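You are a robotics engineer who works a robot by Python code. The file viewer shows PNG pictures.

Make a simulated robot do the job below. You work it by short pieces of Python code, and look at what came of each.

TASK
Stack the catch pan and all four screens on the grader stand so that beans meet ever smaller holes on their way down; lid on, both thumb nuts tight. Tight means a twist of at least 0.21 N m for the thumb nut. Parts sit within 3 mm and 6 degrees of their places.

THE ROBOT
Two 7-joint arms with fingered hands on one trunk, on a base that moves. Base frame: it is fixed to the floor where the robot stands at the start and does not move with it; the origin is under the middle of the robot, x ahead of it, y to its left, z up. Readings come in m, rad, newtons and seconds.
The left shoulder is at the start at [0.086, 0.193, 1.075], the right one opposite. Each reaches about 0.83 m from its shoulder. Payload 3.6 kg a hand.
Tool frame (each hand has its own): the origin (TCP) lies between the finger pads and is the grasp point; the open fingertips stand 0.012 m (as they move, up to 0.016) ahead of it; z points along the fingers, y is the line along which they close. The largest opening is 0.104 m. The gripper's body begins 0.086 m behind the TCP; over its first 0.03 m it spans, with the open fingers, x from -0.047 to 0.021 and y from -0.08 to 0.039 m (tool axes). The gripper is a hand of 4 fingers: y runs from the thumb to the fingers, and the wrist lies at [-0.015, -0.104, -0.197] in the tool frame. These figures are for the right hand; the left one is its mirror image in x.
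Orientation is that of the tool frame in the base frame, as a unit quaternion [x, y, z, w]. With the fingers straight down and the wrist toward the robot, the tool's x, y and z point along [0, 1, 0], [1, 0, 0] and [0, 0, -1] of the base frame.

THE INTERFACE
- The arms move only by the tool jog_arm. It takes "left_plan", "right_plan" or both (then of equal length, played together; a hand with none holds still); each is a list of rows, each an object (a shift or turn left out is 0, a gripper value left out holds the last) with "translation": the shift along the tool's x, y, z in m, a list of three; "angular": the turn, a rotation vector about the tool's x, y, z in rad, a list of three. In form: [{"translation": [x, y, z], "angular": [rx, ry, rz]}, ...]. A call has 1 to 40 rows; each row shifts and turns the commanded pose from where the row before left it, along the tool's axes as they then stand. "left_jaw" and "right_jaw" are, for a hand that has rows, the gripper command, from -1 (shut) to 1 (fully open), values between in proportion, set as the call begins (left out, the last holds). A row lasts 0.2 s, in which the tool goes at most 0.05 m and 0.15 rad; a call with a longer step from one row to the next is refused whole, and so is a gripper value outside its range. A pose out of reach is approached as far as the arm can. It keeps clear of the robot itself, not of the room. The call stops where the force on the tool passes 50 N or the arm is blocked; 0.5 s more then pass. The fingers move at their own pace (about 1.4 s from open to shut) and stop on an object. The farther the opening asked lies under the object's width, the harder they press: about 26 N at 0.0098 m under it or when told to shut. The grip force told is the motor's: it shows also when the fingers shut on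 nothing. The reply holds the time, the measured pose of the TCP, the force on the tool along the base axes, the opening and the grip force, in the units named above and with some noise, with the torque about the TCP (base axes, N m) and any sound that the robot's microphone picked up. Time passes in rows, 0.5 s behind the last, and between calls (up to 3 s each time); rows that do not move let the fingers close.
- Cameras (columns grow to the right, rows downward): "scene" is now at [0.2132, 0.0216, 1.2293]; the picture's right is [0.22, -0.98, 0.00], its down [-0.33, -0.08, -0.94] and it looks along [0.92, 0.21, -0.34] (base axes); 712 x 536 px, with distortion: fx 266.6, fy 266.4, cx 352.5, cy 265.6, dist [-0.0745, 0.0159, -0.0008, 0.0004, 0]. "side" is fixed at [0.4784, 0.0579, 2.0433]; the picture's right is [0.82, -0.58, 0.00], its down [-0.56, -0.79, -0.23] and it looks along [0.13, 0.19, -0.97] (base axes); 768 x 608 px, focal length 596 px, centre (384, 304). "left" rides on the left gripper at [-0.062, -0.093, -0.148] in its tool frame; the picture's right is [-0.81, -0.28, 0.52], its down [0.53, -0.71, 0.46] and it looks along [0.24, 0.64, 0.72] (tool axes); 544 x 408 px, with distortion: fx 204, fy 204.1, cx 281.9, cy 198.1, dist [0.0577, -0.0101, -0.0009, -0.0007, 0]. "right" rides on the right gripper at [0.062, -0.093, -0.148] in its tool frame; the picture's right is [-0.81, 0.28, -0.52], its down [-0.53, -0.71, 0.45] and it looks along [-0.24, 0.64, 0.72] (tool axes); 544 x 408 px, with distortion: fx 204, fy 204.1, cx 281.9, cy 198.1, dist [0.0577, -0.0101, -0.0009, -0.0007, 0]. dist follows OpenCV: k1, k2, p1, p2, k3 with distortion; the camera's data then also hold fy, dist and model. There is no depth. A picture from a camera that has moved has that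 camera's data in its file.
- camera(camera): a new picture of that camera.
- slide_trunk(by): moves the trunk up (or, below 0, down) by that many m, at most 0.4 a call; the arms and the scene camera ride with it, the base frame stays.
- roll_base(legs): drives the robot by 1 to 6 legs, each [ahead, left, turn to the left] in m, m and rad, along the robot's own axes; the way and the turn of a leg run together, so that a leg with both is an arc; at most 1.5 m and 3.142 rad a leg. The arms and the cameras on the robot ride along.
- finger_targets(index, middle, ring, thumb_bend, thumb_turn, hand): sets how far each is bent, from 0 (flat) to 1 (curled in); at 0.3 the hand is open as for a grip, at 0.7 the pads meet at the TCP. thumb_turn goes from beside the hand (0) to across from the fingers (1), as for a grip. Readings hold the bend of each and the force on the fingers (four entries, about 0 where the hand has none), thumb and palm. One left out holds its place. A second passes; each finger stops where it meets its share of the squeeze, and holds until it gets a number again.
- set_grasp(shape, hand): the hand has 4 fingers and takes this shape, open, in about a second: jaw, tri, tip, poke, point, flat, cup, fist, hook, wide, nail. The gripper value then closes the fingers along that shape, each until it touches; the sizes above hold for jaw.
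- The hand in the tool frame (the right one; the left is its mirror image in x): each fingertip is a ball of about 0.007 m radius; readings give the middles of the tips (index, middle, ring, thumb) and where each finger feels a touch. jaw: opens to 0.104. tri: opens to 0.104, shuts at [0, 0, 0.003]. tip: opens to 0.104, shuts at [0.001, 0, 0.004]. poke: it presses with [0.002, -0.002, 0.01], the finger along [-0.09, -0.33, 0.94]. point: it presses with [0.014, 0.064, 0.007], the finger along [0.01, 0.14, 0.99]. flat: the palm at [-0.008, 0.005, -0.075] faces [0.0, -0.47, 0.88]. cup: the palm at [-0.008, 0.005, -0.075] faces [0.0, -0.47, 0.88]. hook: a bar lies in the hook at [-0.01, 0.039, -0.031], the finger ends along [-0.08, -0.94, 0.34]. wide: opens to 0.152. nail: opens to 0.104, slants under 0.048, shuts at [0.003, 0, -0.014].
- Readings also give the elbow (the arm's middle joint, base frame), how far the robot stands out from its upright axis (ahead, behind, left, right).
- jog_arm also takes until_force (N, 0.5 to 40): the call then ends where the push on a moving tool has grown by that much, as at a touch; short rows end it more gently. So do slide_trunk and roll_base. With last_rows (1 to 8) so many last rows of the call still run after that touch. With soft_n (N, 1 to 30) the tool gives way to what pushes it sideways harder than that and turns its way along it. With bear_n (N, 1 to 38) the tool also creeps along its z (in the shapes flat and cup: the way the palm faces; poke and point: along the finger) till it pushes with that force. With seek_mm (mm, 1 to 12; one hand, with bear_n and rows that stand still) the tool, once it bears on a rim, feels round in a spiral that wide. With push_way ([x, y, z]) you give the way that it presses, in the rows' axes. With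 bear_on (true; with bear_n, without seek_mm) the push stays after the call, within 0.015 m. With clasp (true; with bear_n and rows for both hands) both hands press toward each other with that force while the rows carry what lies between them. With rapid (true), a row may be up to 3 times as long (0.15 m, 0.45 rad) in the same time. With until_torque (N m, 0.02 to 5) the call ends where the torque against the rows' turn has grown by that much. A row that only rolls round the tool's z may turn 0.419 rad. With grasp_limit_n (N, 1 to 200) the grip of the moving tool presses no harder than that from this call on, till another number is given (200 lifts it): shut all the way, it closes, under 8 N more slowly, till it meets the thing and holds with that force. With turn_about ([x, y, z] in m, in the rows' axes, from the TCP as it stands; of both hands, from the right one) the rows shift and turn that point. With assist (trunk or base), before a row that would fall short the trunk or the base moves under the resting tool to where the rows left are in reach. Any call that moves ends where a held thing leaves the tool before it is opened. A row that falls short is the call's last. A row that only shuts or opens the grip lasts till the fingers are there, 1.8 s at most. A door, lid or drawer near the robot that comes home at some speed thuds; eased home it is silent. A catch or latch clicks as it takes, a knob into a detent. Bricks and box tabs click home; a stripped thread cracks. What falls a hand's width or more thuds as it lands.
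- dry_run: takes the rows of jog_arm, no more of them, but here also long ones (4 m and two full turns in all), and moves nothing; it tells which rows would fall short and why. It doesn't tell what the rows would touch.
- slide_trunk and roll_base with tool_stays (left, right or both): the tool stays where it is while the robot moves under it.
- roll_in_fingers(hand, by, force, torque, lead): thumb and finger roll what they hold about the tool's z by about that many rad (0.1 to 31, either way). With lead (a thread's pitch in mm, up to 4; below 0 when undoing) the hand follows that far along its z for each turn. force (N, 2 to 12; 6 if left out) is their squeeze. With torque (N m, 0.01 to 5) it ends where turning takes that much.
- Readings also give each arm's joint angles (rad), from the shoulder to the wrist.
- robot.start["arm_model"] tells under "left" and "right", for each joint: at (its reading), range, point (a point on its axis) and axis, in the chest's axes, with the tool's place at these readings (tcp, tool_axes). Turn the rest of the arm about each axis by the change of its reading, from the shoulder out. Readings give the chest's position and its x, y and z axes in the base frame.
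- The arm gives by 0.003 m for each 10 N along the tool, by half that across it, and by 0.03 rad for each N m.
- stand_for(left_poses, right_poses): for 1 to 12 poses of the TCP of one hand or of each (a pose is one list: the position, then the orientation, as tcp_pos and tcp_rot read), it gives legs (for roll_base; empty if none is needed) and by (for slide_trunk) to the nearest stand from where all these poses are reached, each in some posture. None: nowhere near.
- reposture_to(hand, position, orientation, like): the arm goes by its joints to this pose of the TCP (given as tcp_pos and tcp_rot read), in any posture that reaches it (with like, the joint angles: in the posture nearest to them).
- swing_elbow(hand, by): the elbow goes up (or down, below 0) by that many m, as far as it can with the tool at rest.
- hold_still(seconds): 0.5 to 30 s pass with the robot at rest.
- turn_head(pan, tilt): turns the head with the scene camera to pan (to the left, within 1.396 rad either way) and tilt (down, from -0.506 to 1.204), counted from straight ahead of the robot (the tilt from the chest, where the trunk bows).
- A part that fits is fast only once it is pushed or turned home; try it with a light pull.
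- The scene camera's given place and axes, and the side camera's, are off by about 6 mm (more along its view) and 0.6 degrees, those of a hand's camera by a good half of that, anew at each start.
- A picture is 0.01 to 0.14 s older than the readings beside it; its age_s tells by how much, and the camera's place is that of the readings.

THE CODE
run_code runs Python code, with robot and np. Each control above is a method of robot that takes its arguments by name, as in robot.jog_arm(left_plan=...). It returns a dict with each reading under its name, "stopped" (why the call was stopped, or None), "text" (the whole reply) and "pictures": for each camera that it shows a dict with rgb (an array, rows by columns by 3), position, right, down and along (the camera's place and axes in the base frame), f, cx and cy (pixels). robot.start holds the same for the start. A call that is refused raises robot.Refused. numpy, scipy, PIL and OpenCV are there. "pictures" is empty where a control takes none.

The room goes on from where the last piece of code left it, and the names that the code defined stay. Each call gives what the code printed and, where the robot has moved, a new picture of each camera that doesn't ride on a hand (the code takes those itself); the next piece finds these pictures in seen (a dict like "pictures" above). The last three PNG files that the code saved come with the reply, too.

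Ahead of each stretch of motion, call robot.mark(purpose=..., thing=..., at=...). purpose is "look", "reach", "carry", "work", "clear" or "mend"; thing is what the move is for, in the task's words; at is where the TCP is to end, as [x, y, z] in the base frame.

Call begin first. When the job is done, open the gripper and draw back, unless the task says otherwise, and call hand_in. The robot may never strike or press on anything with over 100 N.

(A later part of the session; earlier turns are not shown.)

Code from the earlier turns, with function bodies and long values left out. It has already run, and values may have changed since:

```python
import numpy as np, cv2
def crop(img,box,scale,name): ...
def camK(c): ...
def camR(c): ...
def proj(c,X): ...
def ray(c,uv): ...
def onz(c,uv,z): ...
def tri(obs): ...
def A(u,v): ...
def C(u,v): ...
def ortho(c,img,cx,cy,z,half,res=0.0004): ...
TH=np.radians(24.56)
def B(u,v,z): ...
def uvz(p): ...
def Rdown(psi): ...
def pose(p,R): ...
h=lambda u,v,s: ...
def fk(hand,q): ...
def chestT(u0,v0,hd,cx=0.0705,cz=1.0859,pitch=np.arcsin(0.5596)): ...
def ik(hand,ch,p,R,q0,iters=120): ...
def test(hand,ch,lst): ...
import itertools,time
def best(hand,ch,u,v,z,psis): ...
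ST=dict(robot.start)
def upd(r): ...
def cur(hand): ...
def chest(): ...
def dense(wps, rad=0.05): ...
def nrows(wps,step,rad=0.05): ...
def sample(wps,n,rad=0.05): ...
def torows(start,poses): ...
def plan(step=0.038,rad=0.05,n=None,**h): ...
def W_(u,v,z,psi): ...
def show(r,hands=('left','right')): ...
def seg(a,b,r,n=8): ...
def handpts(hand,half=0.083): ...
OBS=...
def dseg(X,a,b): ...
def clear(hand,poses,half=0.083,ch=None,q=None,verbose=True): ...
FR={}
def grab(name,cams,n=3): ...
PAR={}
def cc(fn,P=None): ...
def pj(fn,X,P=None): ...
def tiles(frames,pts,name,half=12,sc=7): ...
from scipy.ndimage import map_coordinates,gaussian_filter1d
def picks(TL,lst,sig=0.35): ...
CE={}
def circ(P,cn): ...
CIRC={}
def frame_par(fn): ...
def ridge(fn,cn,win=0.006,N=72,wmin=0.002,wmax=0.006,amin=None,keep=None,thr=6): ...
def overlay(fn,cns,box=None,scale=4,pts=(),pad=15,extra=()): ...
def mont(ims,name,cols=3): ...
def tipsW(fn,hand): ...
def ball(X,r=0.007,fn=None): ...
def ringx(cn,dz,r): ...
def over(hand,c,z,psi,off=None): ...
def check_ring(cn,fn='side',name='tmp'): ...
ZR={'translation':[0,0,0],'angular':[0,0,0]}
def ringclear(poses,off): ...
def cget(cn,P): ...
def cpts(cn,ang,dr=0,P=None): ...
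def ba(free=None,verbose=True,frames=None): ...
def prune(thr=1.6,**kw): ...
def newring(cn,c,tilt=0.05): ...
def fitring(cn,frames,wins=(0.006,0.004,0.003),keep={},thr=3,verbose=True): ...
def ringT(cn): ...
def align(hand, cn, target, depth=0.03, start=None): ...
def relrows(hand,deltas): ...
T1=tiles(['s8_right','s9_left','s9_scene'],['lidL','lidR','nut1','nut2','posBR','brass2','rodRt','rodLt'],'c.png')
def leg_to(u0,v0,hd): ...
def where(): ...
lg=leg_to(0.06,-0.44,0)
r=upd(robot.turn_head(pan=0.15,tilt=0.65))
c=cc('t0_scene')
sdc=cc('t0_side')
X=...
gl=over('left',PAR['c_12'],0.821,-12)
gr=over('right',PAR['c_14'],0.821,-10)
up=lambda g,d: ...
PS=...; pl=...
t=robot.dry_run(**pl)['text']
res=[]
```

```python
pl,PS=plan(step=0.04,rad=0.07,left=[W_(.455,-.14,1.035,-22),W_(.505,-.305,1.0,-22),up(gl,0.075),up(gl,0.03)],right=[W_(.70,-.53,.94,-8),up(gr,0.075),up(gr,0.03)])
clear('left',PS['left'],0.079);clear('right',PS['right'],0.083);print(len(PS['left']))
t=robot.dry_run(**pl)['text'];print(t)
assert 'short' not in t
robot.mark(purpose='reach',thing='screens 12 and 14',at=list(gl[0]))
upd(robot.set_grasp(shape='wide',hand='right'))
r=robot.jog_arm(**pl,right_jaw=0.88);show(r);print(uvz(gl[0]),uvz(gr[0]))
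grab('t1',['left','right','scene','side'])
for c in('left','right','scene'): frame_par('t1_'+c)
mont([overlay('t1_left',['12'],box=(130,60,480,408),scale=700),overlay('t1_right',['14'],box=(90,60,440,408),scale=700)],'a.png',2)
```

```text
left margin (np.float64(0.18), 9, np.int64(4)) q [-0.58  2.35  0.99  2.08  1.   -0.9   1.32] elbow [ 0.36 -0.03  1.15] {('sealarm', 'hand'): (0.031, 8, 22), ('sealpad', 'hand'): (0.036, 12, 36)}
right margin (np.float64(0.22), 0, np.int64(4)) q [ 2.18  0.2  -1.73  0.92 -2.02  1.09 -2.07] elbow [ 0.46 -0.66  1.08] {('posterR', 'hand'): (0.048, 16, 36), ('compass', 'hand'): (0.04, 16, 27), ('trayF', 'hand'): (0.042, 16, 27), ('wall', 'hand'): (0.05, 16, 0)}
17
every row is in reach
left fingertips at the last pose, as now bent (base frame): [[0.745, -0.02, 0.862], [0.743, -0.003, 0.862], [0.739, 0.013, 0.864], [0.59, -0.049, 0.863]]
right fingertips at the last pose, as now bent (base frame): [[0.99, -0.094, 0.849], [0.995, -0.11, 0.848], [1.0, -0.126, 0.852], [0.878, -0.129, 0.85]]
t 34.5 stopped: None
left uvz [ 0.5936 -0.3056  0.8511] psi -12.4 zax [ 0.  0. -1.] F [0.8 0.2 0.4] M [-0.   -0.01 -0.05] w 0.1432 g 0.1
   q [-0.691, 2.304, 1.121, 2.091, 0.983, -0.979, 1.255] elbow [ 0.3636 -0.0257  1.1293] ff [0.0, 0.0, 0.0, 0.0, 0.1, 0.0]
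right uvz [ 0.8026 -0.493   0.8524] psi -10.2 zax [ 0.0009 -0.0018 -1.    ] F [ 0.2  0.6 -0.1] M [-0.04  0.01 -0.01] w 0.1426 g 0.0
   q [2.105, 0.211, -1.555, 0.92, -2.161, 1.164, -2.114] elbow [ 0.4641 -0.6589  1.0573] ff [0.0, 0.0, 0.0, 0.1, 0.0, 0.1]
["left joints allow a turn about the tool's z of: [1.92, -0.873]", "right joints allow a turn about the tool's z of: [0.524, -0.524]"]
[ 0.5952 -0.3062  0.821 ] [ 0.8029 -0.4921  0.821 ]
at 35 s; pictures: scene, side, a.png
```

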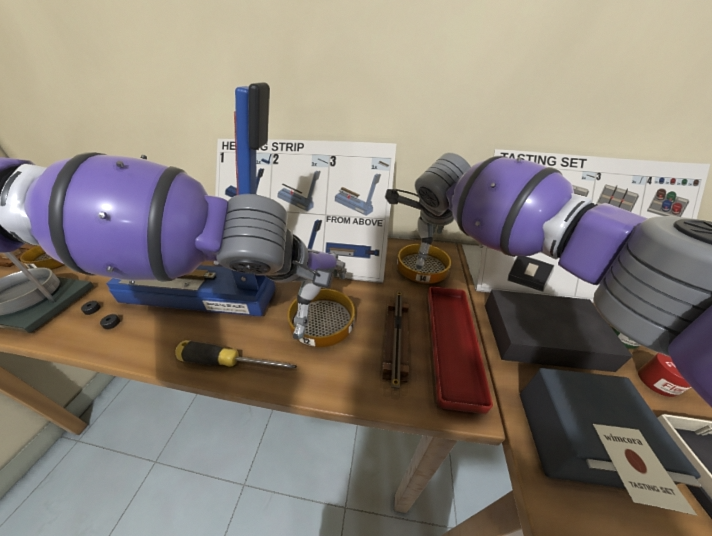

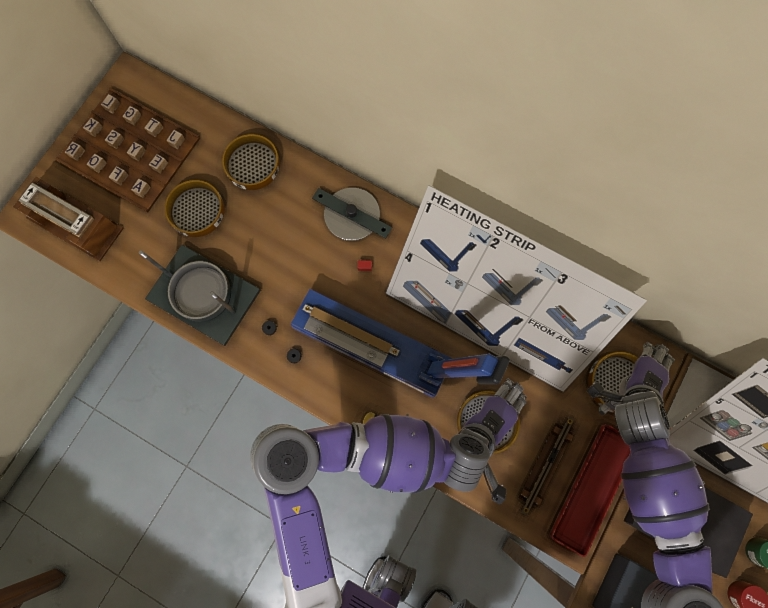

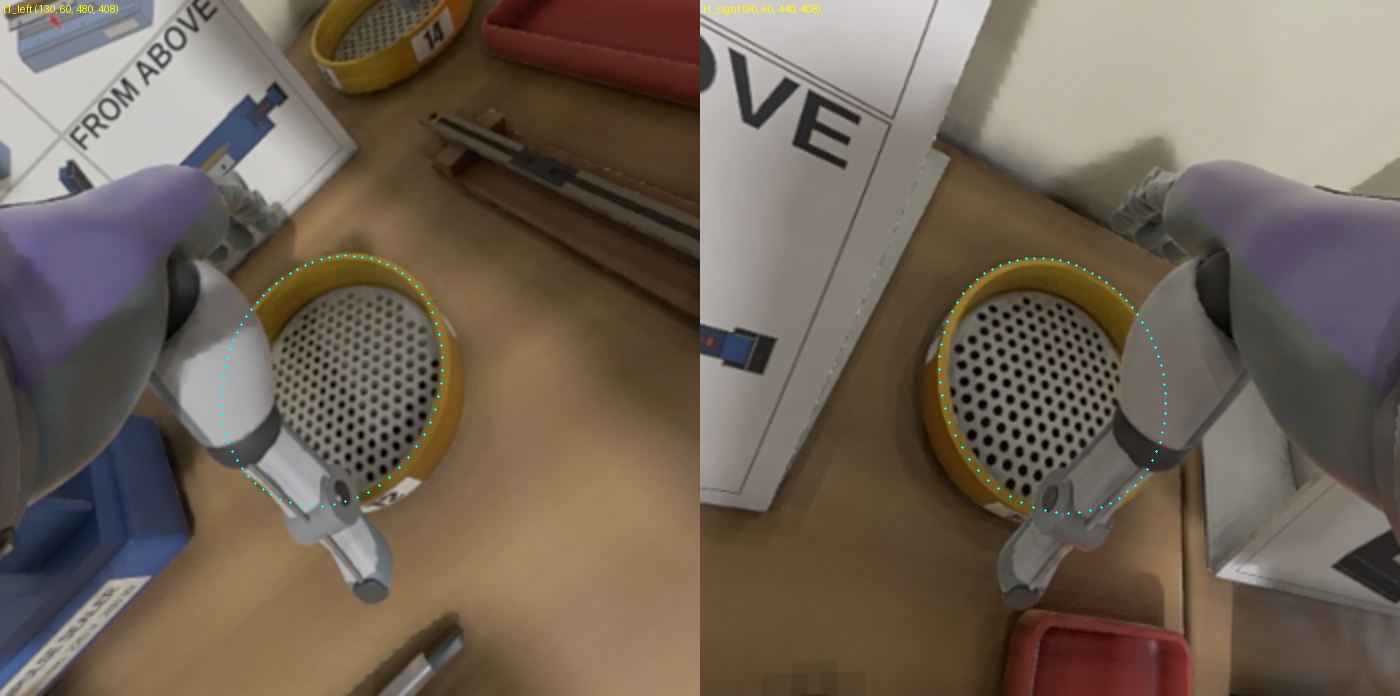

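```python
for it in range(2):
    for fn,cn in[('t1_left','12'),('t1_right','14'),('t1_left','14')]: print(ridge(fn,cn,win=0.005),end=' ')
    _=ba(verbose=False);prune()
_=ba(verbose=['cam','c_1','ring','c_seat','c_span'])
def overR(hand,c,z,off=None):
    R=cur(hand)[1];y=uvz(R[:,1]);return over(hand,c,z,np.degrees(np.arctan2(y[1],y[0])),off)
gl=overR('left',PAR['c_12'],0.8205);gr=overR('right',PAR['c_14'],0.8205)
pl,PS=plan(step=0.012,left=[gl],right=[gr])
r=robot.jog_arm(**pl,until_force=6);show(r);print(uvz(gl[0]),uvz(gr[0]))
a=check_ring('12','left');b=check_ring('14','right');print(a,b)
if not r['stopped'] and a[0]>20 and b[0]>20:
    r=robot.jog_arm(left_plan=[ZR],right_plan=[ZR],left_jaw=-1,right_jaw=-1,grasp_limit_n=18);show(r);print(r.get('left_touch'),r.get('right_touch'))
grab('t2',['left','right'])
for c in('left','right'): frame_par('t2_'+c)
mont([overlay('t2_left',['12'],box=(130,60,480,408),scale=700),overlay('t2_right',['14'],box=(90,60,440,408),scale=700)],'a.png',2)
```

```text
47 49 64 50 50 64 cam_side [-0.0011  0.0035 -0.0024  0.0019  0.0034  0.0004] +- [1.5 2.  1.5 1.6 1.1 0.7]
cam_scene [-0.0042  0.0062  0.0038 -0.0066 -0.0045 -0.0001] +- [0.6 1.4 0.8 1.  0.8 0.8]
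cam_left [-0.0026  0.0016 -0.005  -0.0035 -0.0031 -0.0071] +- [0.8 0.9 1.2 0.9 0.9 0.8]
cam_right [ 0.0021  0.0015 -0.0031 -0.0018 -0.0028 -0.001 ] +- [1.1 1.  1.1 1.3 1.4 1.3]
ring [0.8361 0.0596] +- [1.5 0. ]
c_12 [ 0.596  -0.3018] +- [0.6 0.6]
c_14 [ 0.8017 -0.4979] +- [0.7 0.6]
c_16 [0.6801 0.4683] +- [0.6 0.6]
c_18 [0.835  0.4217] +- [0.7 0.7]
c_seat [0.5282 0.3464 0.829  0.0596] +- [0.6 0.6 1.5 0.1]
c_spanh [ 0.5285  0.3449  0.8583  0.0131 -0.0383] +- [0.6 0.6 1.5 3.7 3.2]
c_span [ 0.5288  0.3455  0.8552  0.0003 -0.0095] +- [0.6 0.6 1.5 3.3 3.5]
{'s6_left': (0.8, 10), 's9_scene': (0.7, 14), 't0_scene 18': (0.7, 19), 't0_scene 16': (0.7, 40)}
t 36.4 stopped: None
left uvz [ 0.5958 -0.3054  0.8195] psi -12.4 zax [ 0.  0. -1.] F [0.5 0.3 0.9] M [0.02 0.   0.  ] w 0.1432 g 0.0
   q [-0.754, 2.323, 1.093, 2.072, 0.892, -0.948, 1.307] elbow [ 0.3662 -0.0288  1.1148] ff [0.0, 0.1, 0.1, 0.0, 0.0, 0.1]
right uvz [ 0.8023 -0.4921  0.8196] psi -10.2 zax [ 0.0009 -0.0018 -1.    ] F [ 0.  -0.4  0.2] M [0.01 0.02 0.  ] w 0.1426 g 0.0
   q [2.054, 0.201, -1.576, 0.899, -2.19, 1.114, -2.089] elbow [ 0.4624 -0.6557  1.0451] ff [0.0, 0.1, 0.1, 0.0, 0.0, 0.0]
["left joints allow a turn about the tool's z of: [0.524, -0.873]", "right joints allow a turn about the tool's z of: [0.524, -0.524]"]
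[ 0.5949 -0.3067  0.8205] [ 0.8026 -0.493   0.8205]
(25, 0.0010647725539619929) (17, 0.0016493580616755397)
at 36 s; pictures: scene, side, a.png
```

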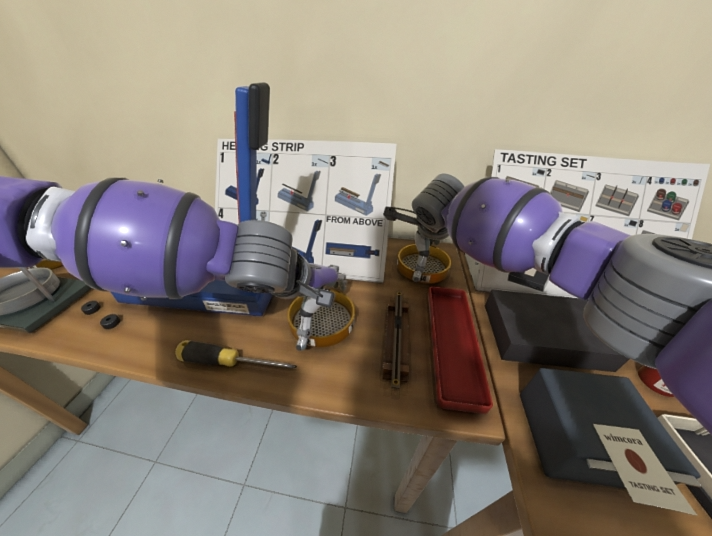

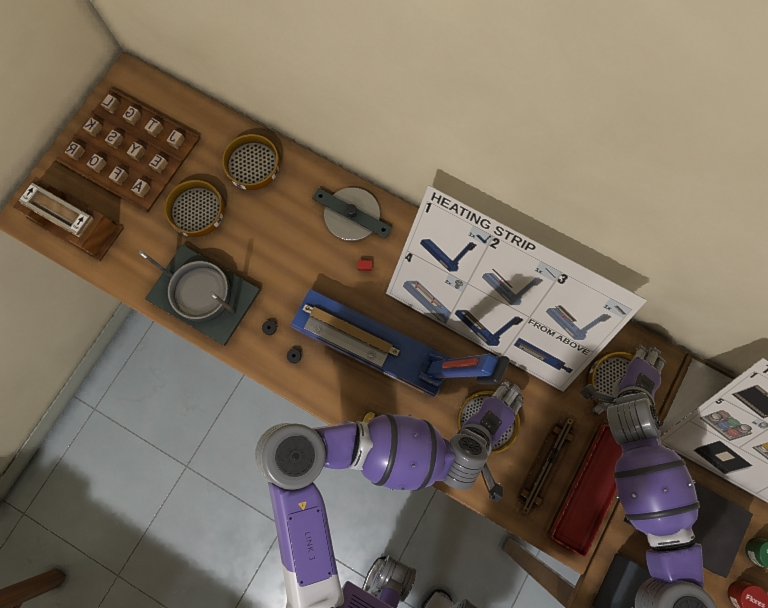

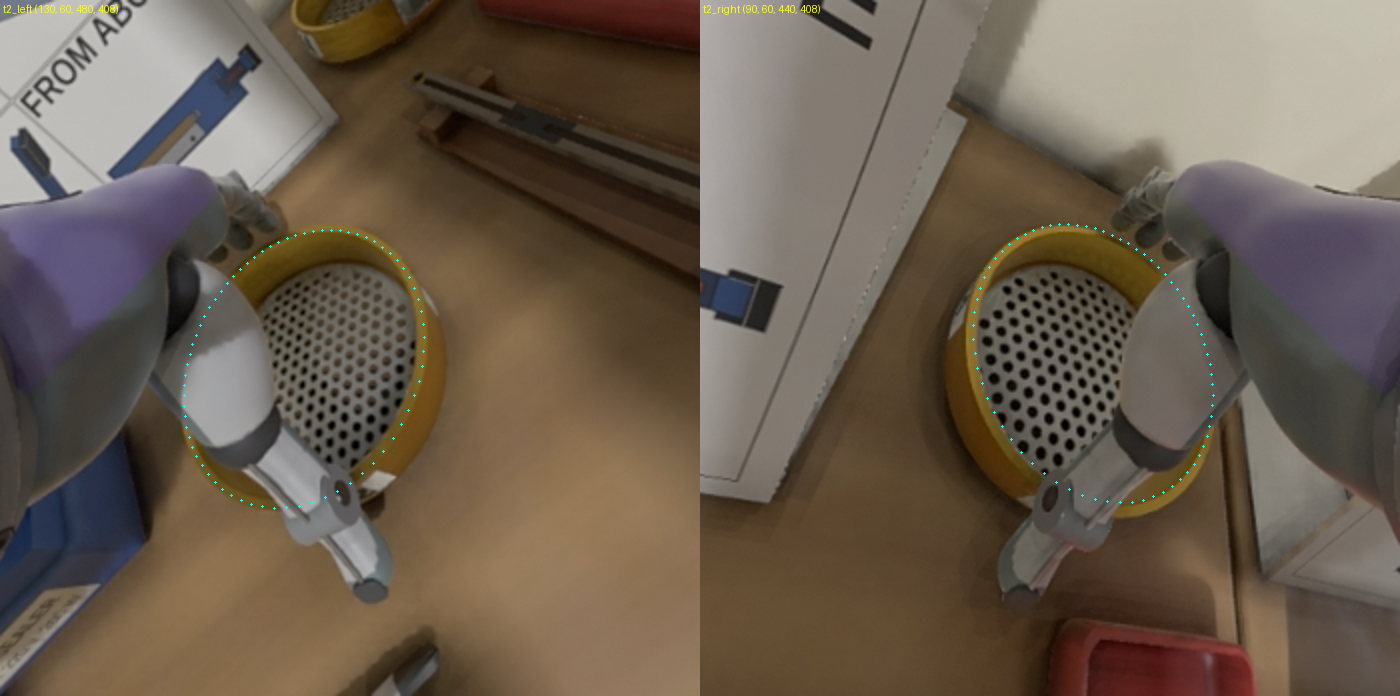

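```python
newring('t',np.r_[PAR['c_14'],PAR['ring'][0]],tilt=0.05);_=fitring('t',['t2_right'])
for k in [k for k in CE if k[1]=='t' and not k[0].startswith('t2')]: del CE[k]
for it in range(2):
    for fn,cn in[('t2_left','12')]: print(ridge(fn,cn,win=0.005),end=' ')
CE[('t2_right','14')]=CE.pop(('t2_right','t'))
_=ba(verbose=['cam','c_1','ring','c_seat','c_span','fr_t2','fr_t1'])
for hnd,cn in(('left','12'),('right','14')):
    p,R=cur(hnd);print(R.T@(B(*CIRC[cn](PAR)[:3])-p))
r=robot.jog_arm(left_plan=[ZR],right_plan=[ZR],left_jaw=-1,right_jaw=-1,grasp_limit_n=18);show(r);print(r.get('left_touch'),r.get('right_touch'))
```

```text
c_t [ 0.7992 -0.4979  0.8361 -0.0009 -0.004 ] +- [0.2 0.1 0.2 4.7 8.1]
{'t2_right t': (0.5, 56)}
40 40 cam_side [-0.0008  0.0034 -0.0023  0.0018  0.0036  0.0006] +- [1.5 2.  1.5 1.6 1.1 0.6]
cam_scene [-0.0042  0.0059  0.0039 -0.0067 -0.0043  0.0001] +- [0.6 1.4 0.8 1.  0.8 0.8]
cam_left [-0.0027  0.0015 -0.0054 -0.0038 -0.0023 -0.007 ] +- [0.8 0.9 1.2 0.9 0.9 0.7]
cam_right [ 0.0024  0.0007 -0.0029 -0.002  -0.0021 -0.0006] +- [1.  0.9 1.1 1.2 1.3 1.2]
ring [0.8367 0.0595] +- [1.5 0. ]
c_12 [ 0.5961 -0.3016] +- [0.5 0.6]
c_14 [ 0.8017 -0.4975] +- [0.6 0.6]
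c_16 [0.68   0.4681] +- [0.6 0.6]
c_18 [0.8348 0.4216] +- [0.7 0.7]
c_seat [0.5282 0.3463 0.8295 0.0596] +- [0.6 0.6 1.5 0.1]
c_spanh [ 0.5285  0.3448  0.8588  0.0134 -0.0381] +- [0.6 0.6 1.5 3.7 3.2]
c_span [ 0.5288  0.3454  0.8558  0.0007 -0.0095] +- [0.6 0.6 1.5 3.3 3.5]
fr_t1_left [-0.0004 -0.0001  0.0001 -0.0002  0.0008 -0.0002] +- [0.3 0.3 0.3 0.8 1.  0.8]
fr_t1_right [-0.0002 -0.0002 -0.0008 -0.0003 -0.     -0.    ] +- [0.3 0.4 0.5 1.  0.9 1. ]
fr_t2_left [ 0.0003  0.0005 -0.0002  0.      0.0002  0.0001] +- [0.3 0.3 0.3 1.  1.  1. ]
fr_t2_right [ 0.0002 -0.0014  0.0007 -0.0009 -0.0001 -0.    ] +- [0.3 0.5 0.5 1.2 1.  1. ]
{'s6_left': (0.8, 10), 's6_scene': (0.7, 10), 's9_scene': (0.7, 14), 't0_scene 18': (0.7, 19), 't0_scene 16': (0.7, 40), 't0_right 12': (0.7, 31), 't2_left 12': (4.5, 40)}
[ 0.0037 -0.0005 -0.0172]
[-0.0054  0.0003 -0.0171]
t 38.5 stopped: None
left uvz [ 0.5947 -0.3054  0.8227] psi -12.4 zax [ 0.0018  0.0009 -1.    ] F [-0.4  0.4  2.8] M [-0.06 -0.04 -0.06] w 0.1124 g 18.5
   q [-0.75, 2.323, 1.094, 2.072, 0.897, -0.948, 1.302] elbow [ 0.371  -0.0311  1.1173] ff [13.8, 8.1, 2.1, 0.1, 23.8, 0.0]
right uvz [ 0.8029 -0.492   0.8215] psi -10.2 zax [-0.0027  0.0008 -1.    ] F [-1.3 -0.6  2.8] M [0.07 0.17 0.05] w 0.1162 g 18.5
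   q [2.056, 0.199, -1.574, 0.892, -2.182, 1.114, -2.098] elbow [ 0.462  -0.6523  1.0446] ff [13.8, 6.8, 4.4, 0.0, 26.6, 0.1]
["left joints allow a turn about the tool's z of: [0.524, -0.873]", "right joints allow a turn about the tool's z of: [0.524, -0.524]"]
[[-0.0065, 0.0571, -0.0087], [0.011, 0.0578, 0.0033], [0.0256, 0.0552, -0.0006], [-0.0014, -0.064, -0.009]] [[0.0056, 0.0595, -0.0107], [-0.0112, 0.0598, 0.0012], [-0.0262, 0.0571, -0.0026], [0.0009, -0.0616, -0.0111]]
at 39 s; pictures: scene, side
```

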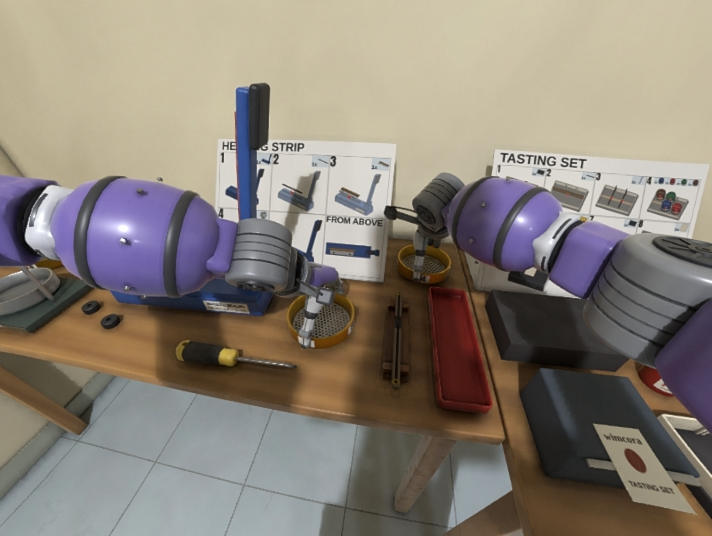

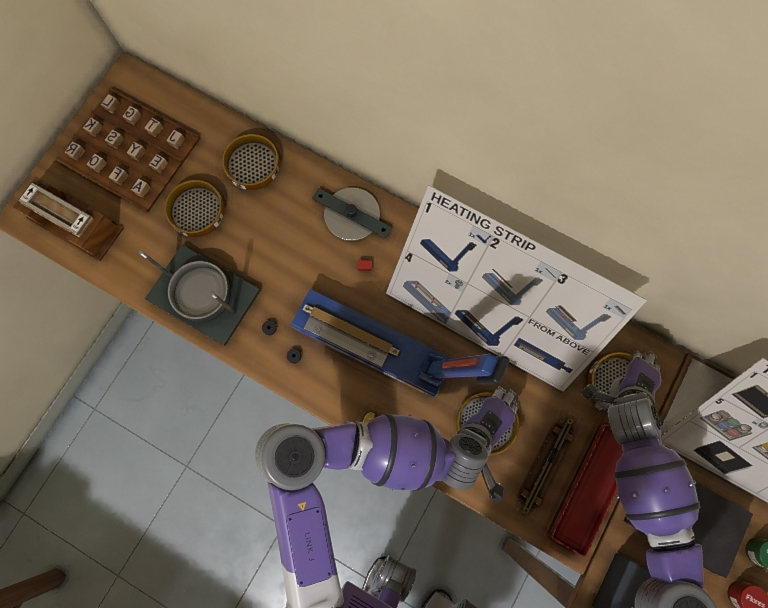

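```python
CE.pop(('t2_left','12'),None)
for k in [k for k in CE if k[1]=='t']: del CE[k]
pL,RL=cur('left');pR,RR_=cur('right')
pl,PS=plan(step=0.035,rad=0.07,left=[(pL+[0,0,0.075],RL),W_(.51,-.30,1.0,-18),W_(.48,-.225,1.025,-15)],right=[(pR+[0,0,0.08],RR_),W_(.64,-.54,.98,3),W_(.485,-.565,1.025,15)])
clear('left',PS['left'],0.07);clear('right',PS['right'],0.07);print(len(PS['left']));ringclear(PS['left'],[.005,0,-.013]);ringclear(PS['right'],[-.005,0,-.013])
t=robot.dry_run(**pl)['text'];print(t)
assert 'short' not in t
robot.mark(purpose='carry',thing='screens 12 and 14',at=list(B(.529,.342,.868)))
r=robot.jog_arm(**pl);show(r);print(r.get('left_touch'),r.get('right_touch'))
grab('t3',['left','right','scene'],2)
mont([overlay('t3_left',[],box=(130,60,480,408),scale=700),overlay('t3_right',[],box=(90,60,440,408),scale=700)],'a.png',2)
print(ST['stands out'])
```

```text
left margin (np.float64(0.16), 12, np.int64(4)) q [ 0.06  1.89  1.02  2.35  1.63 -1.22  0.82] elbow [0.21 0.05 1.18] {('sealarm', 'hand'): (0.036, 12, 22), ('sealpad', 'hand'): (0.033, 6, 36)}
right margin (np.float64(0.13), 14, np.int64(4)) q [ 2.4   1.02 -1.23  2.38 -1.67  1.58 -2.02] elbow [ 0.33 -0.88  1.13] {('posterR', 'hand'): (0.047, 0, 36), ('compass', 'hand'): (0.041, 0, 27), ('trayF', 'hand'): (0.031, 0, 27)}
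15
ring {}
ring {'posterR': (0.024, 2), 'trayF': (0.02, 0)}
every row is in reach
left fingertips at the last pose, as now bent (base frame): [[0.595, -0.002, 1.023], [0.591, 0.016, 1.02], [0.585, 0.031, 1.023], [0.463, -0.021, 1.026]]
right fingertips at the last pose, as now bent (base frame): [[0.723, -0.267, 1.024], [0.733, -0.281, 1.022], [0.742, -0.296, 1.023], [0.625, -0.355, 1.025]]
t 42.0 stopped: None
left uvz [ 0.4802 -0.227   1.0229] psi -14.6 zax [-0.0063 -0.0008 -1.    ] F [ 0.7 -0.2 -1.3] M [-0.01 -0.    0.03] w 0.1124 g 18.0
   q [-0.173, 1.869, 1.281, 2.354, 1.607, -1.309, 0.841] elbow [0.2284 0.0448 1.1532] ff [12.3, 7.3, 3.8, 0.0, 22.4, 0.1]
right uvz [ 0.4857 -0.5654  1.0235] psi 15.1 zax [ 0.0052 -0.0061 -1.    ] F [ 1.1  0.2 -0.9] M [0.03 0.03 0.  ] w 0.116 g 18.0
   q [2.423, 1.025, -1.239, 2.384, -1.667, 1.576, -2.023] elbow [ 0.3357 -0.8747  1.1334] ff [15.6, 5.8, 4.8, 0.0, 25.3, 0.0]
["left joints allow a turn about the tool's z of: [3.316, -2.094]", "right joints allow a turn about the tool's z of: [5.411, -0.698]"]
[[-0.0073, 0.0558, -0.008], [0.0096, 0.056, 0.0035], [0.0257, 0.0532, -0.0001], [-0.0006, -0.0648, -0.0088]] [[0.0073, 0.0585, -0.0103], [-0.0108, 0.06, 0.0011], [-0.026, 0.0564, -0.0011], [-0.0001, -0.0617, -0.0106]]
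[0.501, 0.283, 0.549, 0.513]
at 42 s; pictures: scene, side, a.png
```

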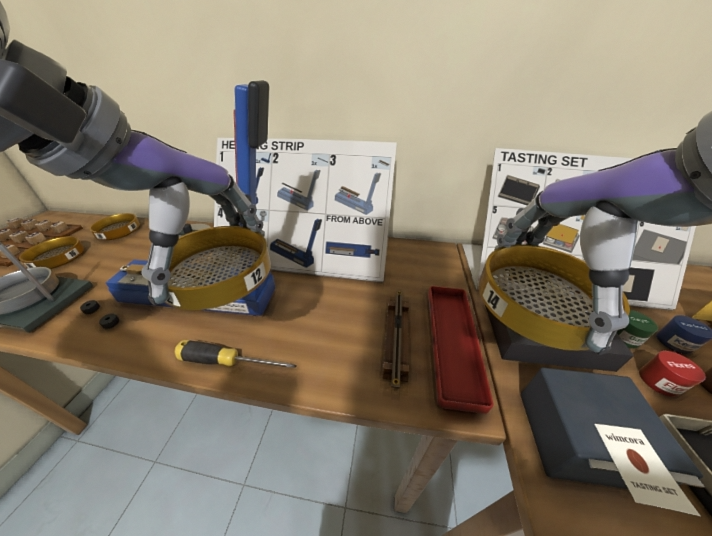

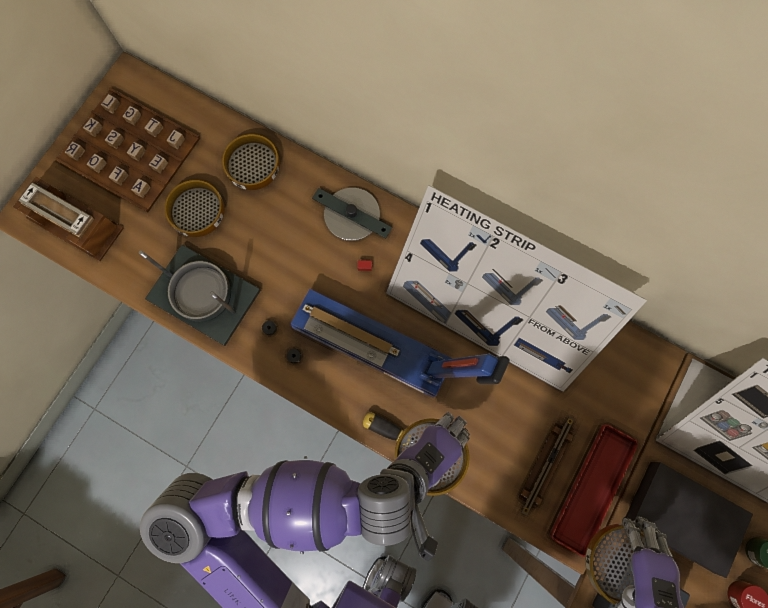

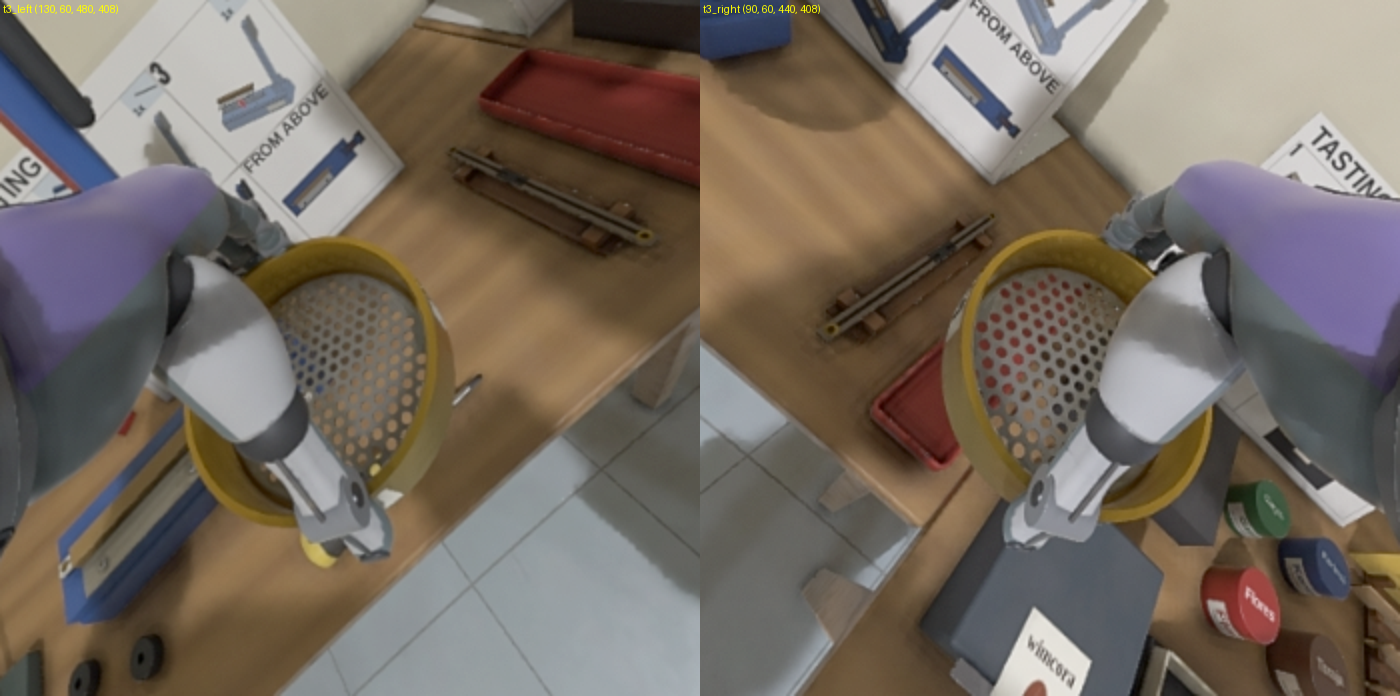

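```python
lg=leg_to(0.068,0.135,0);print(lg)
r=robot.roll_base(legs=[lg]);show(r);where()
grab('u0',['left','right','scene','side'])
for c in('left','right','scene'): frame_par('u0_'+c)
p,R=cur('left');newring('h12',uvz(p+R@np.array([0.006,-0.004,-0.012])));_=fitring('h12',['u0_left','u0_scene']);print(R.T@(B(*PAR['c_h12'][:3])-p))
p,R=cur('right');newring('h14',uvz(p+R@np.array([-0.006,-0.002,-0.014])));_=fitring('h14',['u0_right','u0_scene']);print(R.T@(B(*PAR['c_h14'][:3])-p))
mont([overlay('u0_left',['h12'],scale=600),overlay('u0_scene',['h12'],scale=600),overlay('u0_scene',['span'],scale=600),overlay('u0_right',['h14'],scale=600),overlay('u0_scene',['h14'],scale=600)],'a.png',3)
T1=tiles(['u0_left','u0_right','u0_scene'],['lidL','lidR','nut1','nut2','brass1','brass2','rodRt','rodLt'],'c.png')
```

```text
[0.013059657764134768, 0.5686589388608553, -0.018347135710192697]
t 47.8 stopped: None
left uvz [0.494 0.331 1.022] psi -15.8 zax [-0.0081 -0.0015 -1.    ] F [ 0.6  0.3 -1.2] M [-0.01 -0.02 -0.01] w 0.1144 g 18.3
   q [-0.171, 1.871, 1.281, 2.354, 1.609, -1.309, 0.845] elbow [0.2493 0.6109 1.1553] ff [14.9, 8.7, 3.6, 0.1, 26.1, 0.0]
right uvz [ 0.491  -0.0081  1.0245] psi 13.8 zax [ 0.0036 -0.0074 -1.    ] F [ 0.   0.3 -1. ] M [-0.03 -0.02 -0.01] w 0.1145 g 17.9
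   q [2.421, 1.025, -1.239, 2.382, -1.665, 1.574, -2.025] elbow [ 0.3325 -0.3132  1.134 ] ff [16.5, 5.9, 5.8, 0.0, 26.6, 0.0]
robot [0.0714 0.1307 0.    ] -0.3 chest [0.1409 0.1305 1.0869]
c_h12 [ 0.4895  0.334   1.0375 -0.0909  0.0225] +- [0.2 0.1 0.1 2.7 2.8]
{'u0_left h12': (0.8, 33), 'u0_scene h12': (0.8, 48)}
[ 0.0016 -0.0053 -0.0155]
c_h14 [ 0.4907 -0.0133  1.039  -0.0386 -0.0136] +- [0.1 0.1 0.1 2.3 2.4]
{'u0_scene h12': (0.8, 47), 'u0_right h14': (0.8, 67), 'u0_scene h14': (0.8, 35)}
[-0.005  -0.0015 -0.0144]
at 48 s; pictures: scene, side, a.png, c.png
```

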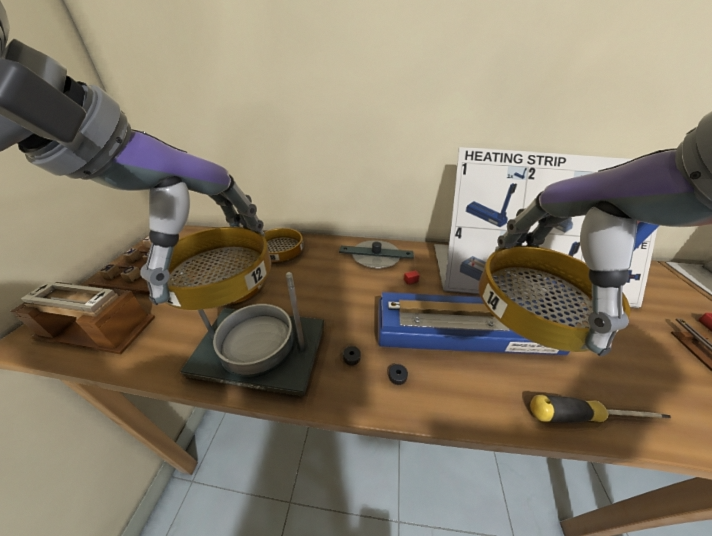

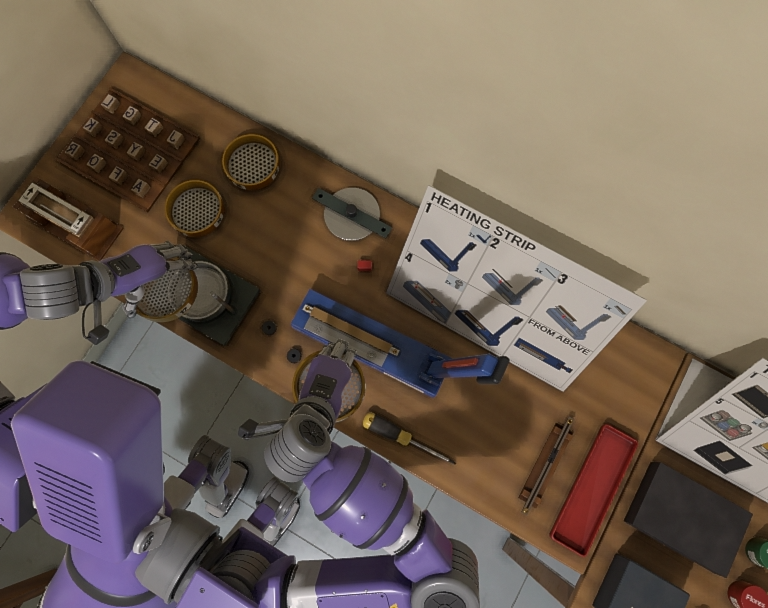

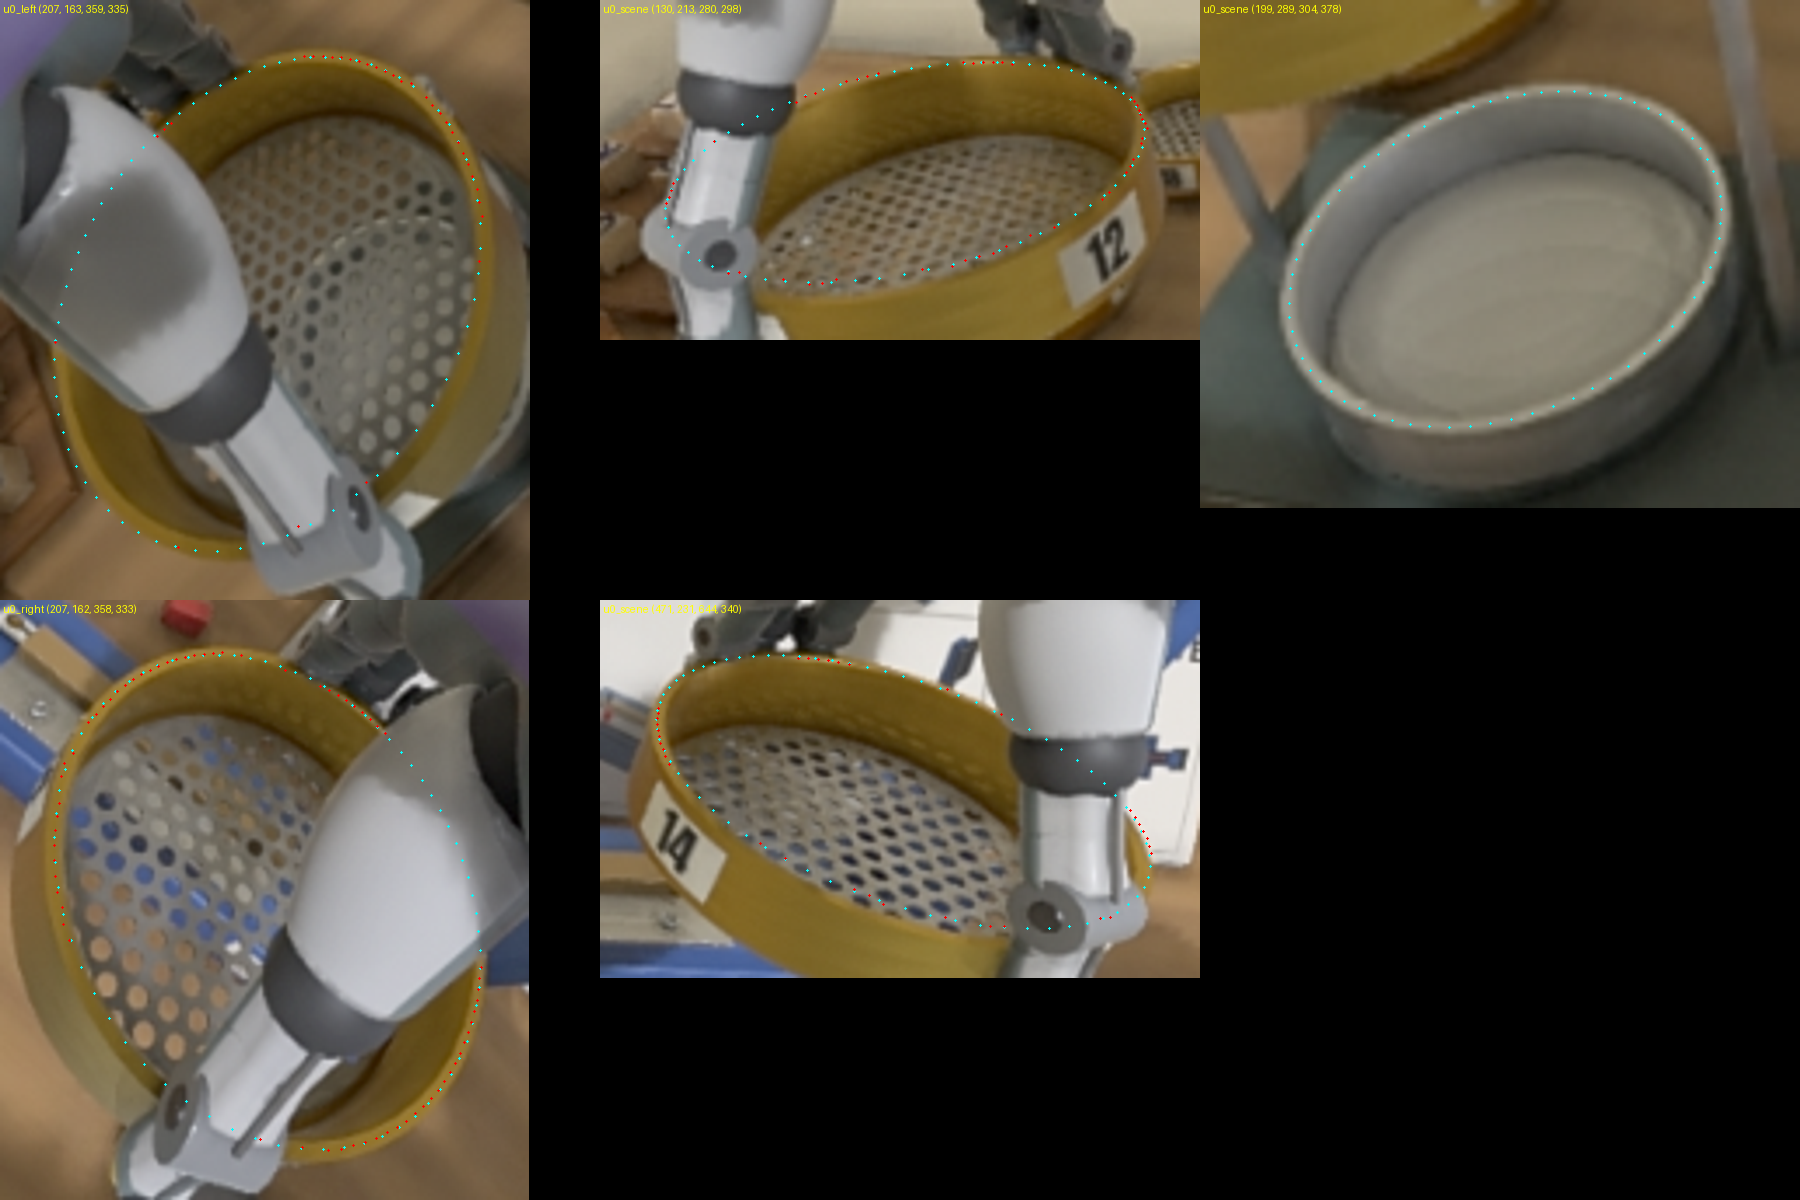

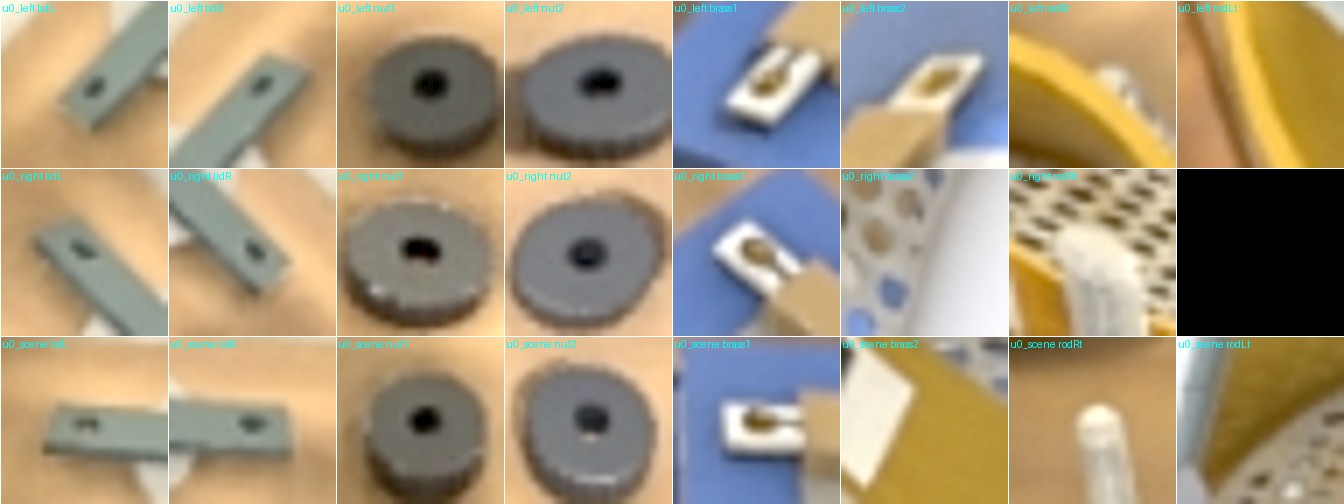

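```python
picks(T1,[(95,88),(262,84),(431,84),(601,83),(83,249),(255,251),(421,250),(588,255),(87,425),(254,424),(425,420),(591,420)],0.3);picks(T1,[(1099,415)],0.5)
for k in [k for k in CE if k[1] in('h12','h14')]: del CE[k]
PAR['dim']=np.array([0.0612,0.0578,0.026,0.025]) # r_out, r_in, wall height, floor depth
def subcircles(cn):
    def mk(ri,di):
        def f(P):
            u,v,z,r,a,b=cget(cn,P);d=0 if di is None else P['dim'][di]
            return (u+a*d,v+b*d,z-d,P['dim'][ri],a,b)
        return f
    CIRC[cn+':to']=mk(0,None);CIRC[cn+':ti']=mk(1,None);CIRC[cn+':bo']=mk(0,2);CIRC[cn+':fl']=mk(1,3)
def edge(fn,cn,g,pol,angs,win=0.003,thr=5,minpx=2.0):
    H,Wd=g.shape;angs=np.asarray(angs)
    if len(angs)==0: return 0
    X=cpts(cn,angs);P0_=pj(fn,X);T=pj(fn,cpts(cn,angs+0.01))-P0_;T/=np.linalg.norm(T,axis=1)[:,None];Nv=np.c_[T[:,1],-T[:,0]]
    D=((pj(fn,cpts(cn,angs,0.001))-P0_)*Nv).sum(1)/0.001;Nv*=np.sign(D)[:,None];D=np.abs(D);uvs=[];sc=[]
    dist=np.linalg.norm(X-uvz(FR[fn]['position']),axis=1)
    for p0,t,nv,dr,ds in zip(P0_,T,Nv,D,dist):
        if not(4<p0[0]<Wd-5 and 4<p0[1]<H-5): continue
        hw=max(win*FR[fn]['f']/ds,minpx);s_=np.arange(-hw,hw+0.05,0.1)
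        prof=np.mean([map_coordinates(g,[p0[1]+s_*nv[1]+k*t[1],p0[0]+s_*nv[0]+k*t[0]],order=3,prefilter=False) for k in(-1,0,1)],0)
        d=np.gradient(prof,0.1);d=np.abs(d) if pol==0 else pol*d;i=d.argmax()
        if d[i]<thr or i<2 or i>len(d)-3: continue
        uvs.append(p0+nv*s_[i]);sc.append(dr/0.5)
    if len(uvs)>5: CE[(fn,cn)]=(np.array(uvs),np.array(sc))
    else: CE.pop((fn,cn),None)
    return len(uvs)
def yedges(fn,cn,win=0.003,parts=('to','ti','bo','fl'),thr=6):
    subcircles(cn);img=FR[fn]['rgb'].astype(float);g=img@np.array([0,1,-1.25])
    u,v,z,r_,a,b=cget(cn,PAR);cp=uvz(cc(fn)['position']);A_=np.arange(120)*2*np.pi/120;nrm=np.c_[np.cos(A_),np.sin(A_)]
    face=((cp[:2]-np.array([u,v]))@nrm.T-0.06)/max(cp[2]-z,0.02)   # >0: outer wall faces the camera
    def seen_floor(dz):  # does the ray through the inner top edge / to the floor edge stay inside
        pass
    n=[]
    for k in parts:
        if k=='to': m=face<-0.02;pol=-1
        if k=='bo': m=face>0.12;pol=-1
        if k=='ti':
            X=cpts(cn+':ti',A_);d=X-cp;Y=X+d*(PAR['dim'][3]/-d[:,2])[:,None];m=(np.hypot(Y[:,0]-u,Y[:,1]-v)<0.055);pol=1
        if k=='fl':
            X=cpts(cn+':fl',A_);d=X-cp;Y=X-d*(PAR['dim'][3]/-d[:,2])[:,None];m=(np.hypot(Y[:,0]-u,Y[:,1]-v)<0.054);pol=1
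        n.append(edge(fn,cn+':'+k,g,pol,A_[m],win,thr))
    return n
vis=[('t1_left','12'),('t1_right','14'),('s1_left','16'),('t0_scene','12'),('t2_left','12'),('s8_right','12'),('s2_left','16')]
frs=list(set(f for f,c in vis))
for it in range(2):
    for fn,cn in vis: print(yedges(fn,cn,0.003 if it==0 else 0.002),end=' ')
    prune(2.0,free=['dim'],frames=frs)
_=ba(free=['dim'],frames=frs)
S4=lambda cn:[cn+':'+k for k in('to','ti','bo','fl')]
mont([overlay(fn,S4(cn),scale=560) for fn,cn in vis[:6]],'a.png',3)
```

```text
[41, 26, 17, 0] [43, 27, 2, 0] [49, 35, 31, 3] [66, 42, 26, 43] [54, 24, 14, 5] [66, 41, 17, 43] [6, 27, 9, 0] [40, 26, 17, 26] [43, 27, 0, 28] [49, 34, 31, 24] [66, 41, 26, 52] [54, 24, 13, 5] [66, 40, 16, 52] [6, 26, 10, 2] dim [0.0616 0.0579 0.0246 0.0299] +- [0.  0.  0.2 0.1]
{'s1_left': (0.3, 6), 's2_left': (0.5, 4), 's8_right': (0.2, 2), 's1_left pan': (0.4, 57), 's1_left 16': (0.3, 46), 's1_left seat': (0.5, 12), 's2_left pan2': (0.6, 67), 's2_left 16': (0.5, 12), 's8_right 12': (0.6, 58), 's8_right 14': (0.6, 36), 't0_scene 12': (0.6, 62), 't0_scene 14': (0.3, 72), 't0_scene 18': (0.7, 19), 't0_scene 16': (0.7, 40), 't1_left 12': (0.4, 32), 't1_right 14': (0.5, 40), 't1_left 14': (0.5, 63), 't1_left 12:to': (0.9, 39), 't1_left 12:ti': (0.6, 26), 't1_left 12:bo': (0.5, 17), 't1_right 14:to': (0.7, 41), 't1_right 14:ti': (0.6, 27), 's1_left 16:to': (1.2, 49), 's1_left 16:ti': (0.9, 33), 's1_left 16:bo': (1.0, 26), 't0_scene 12:to': (0.6, 66), 't0_scene 12:ti': (0.8, 41), 't0_scene 12:bo': (0.5, 26), 't0_scene 12:fl': (0.9, 49), 't2_left 12:to': (1.0, 52), 't2_left 12:ti': (0.5, 24), 't2_left 12:bo': (0.7, 12), 's8_right 12:to': (0.6, 66), 's8_right 12:ti': (0.9, 36), 's8_right 12:bo': (0.3, 15), 's8_right 12:fl': (1.0, 50), 's2_left 16:ti': (0.8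, 25), 't1_left 12:fl': (0.9, 22), 't1_right 14:fl': (0.9, 24), 's1_left 16:fl': (1.1, 23)}
at 48 s; pictures: a.png
```

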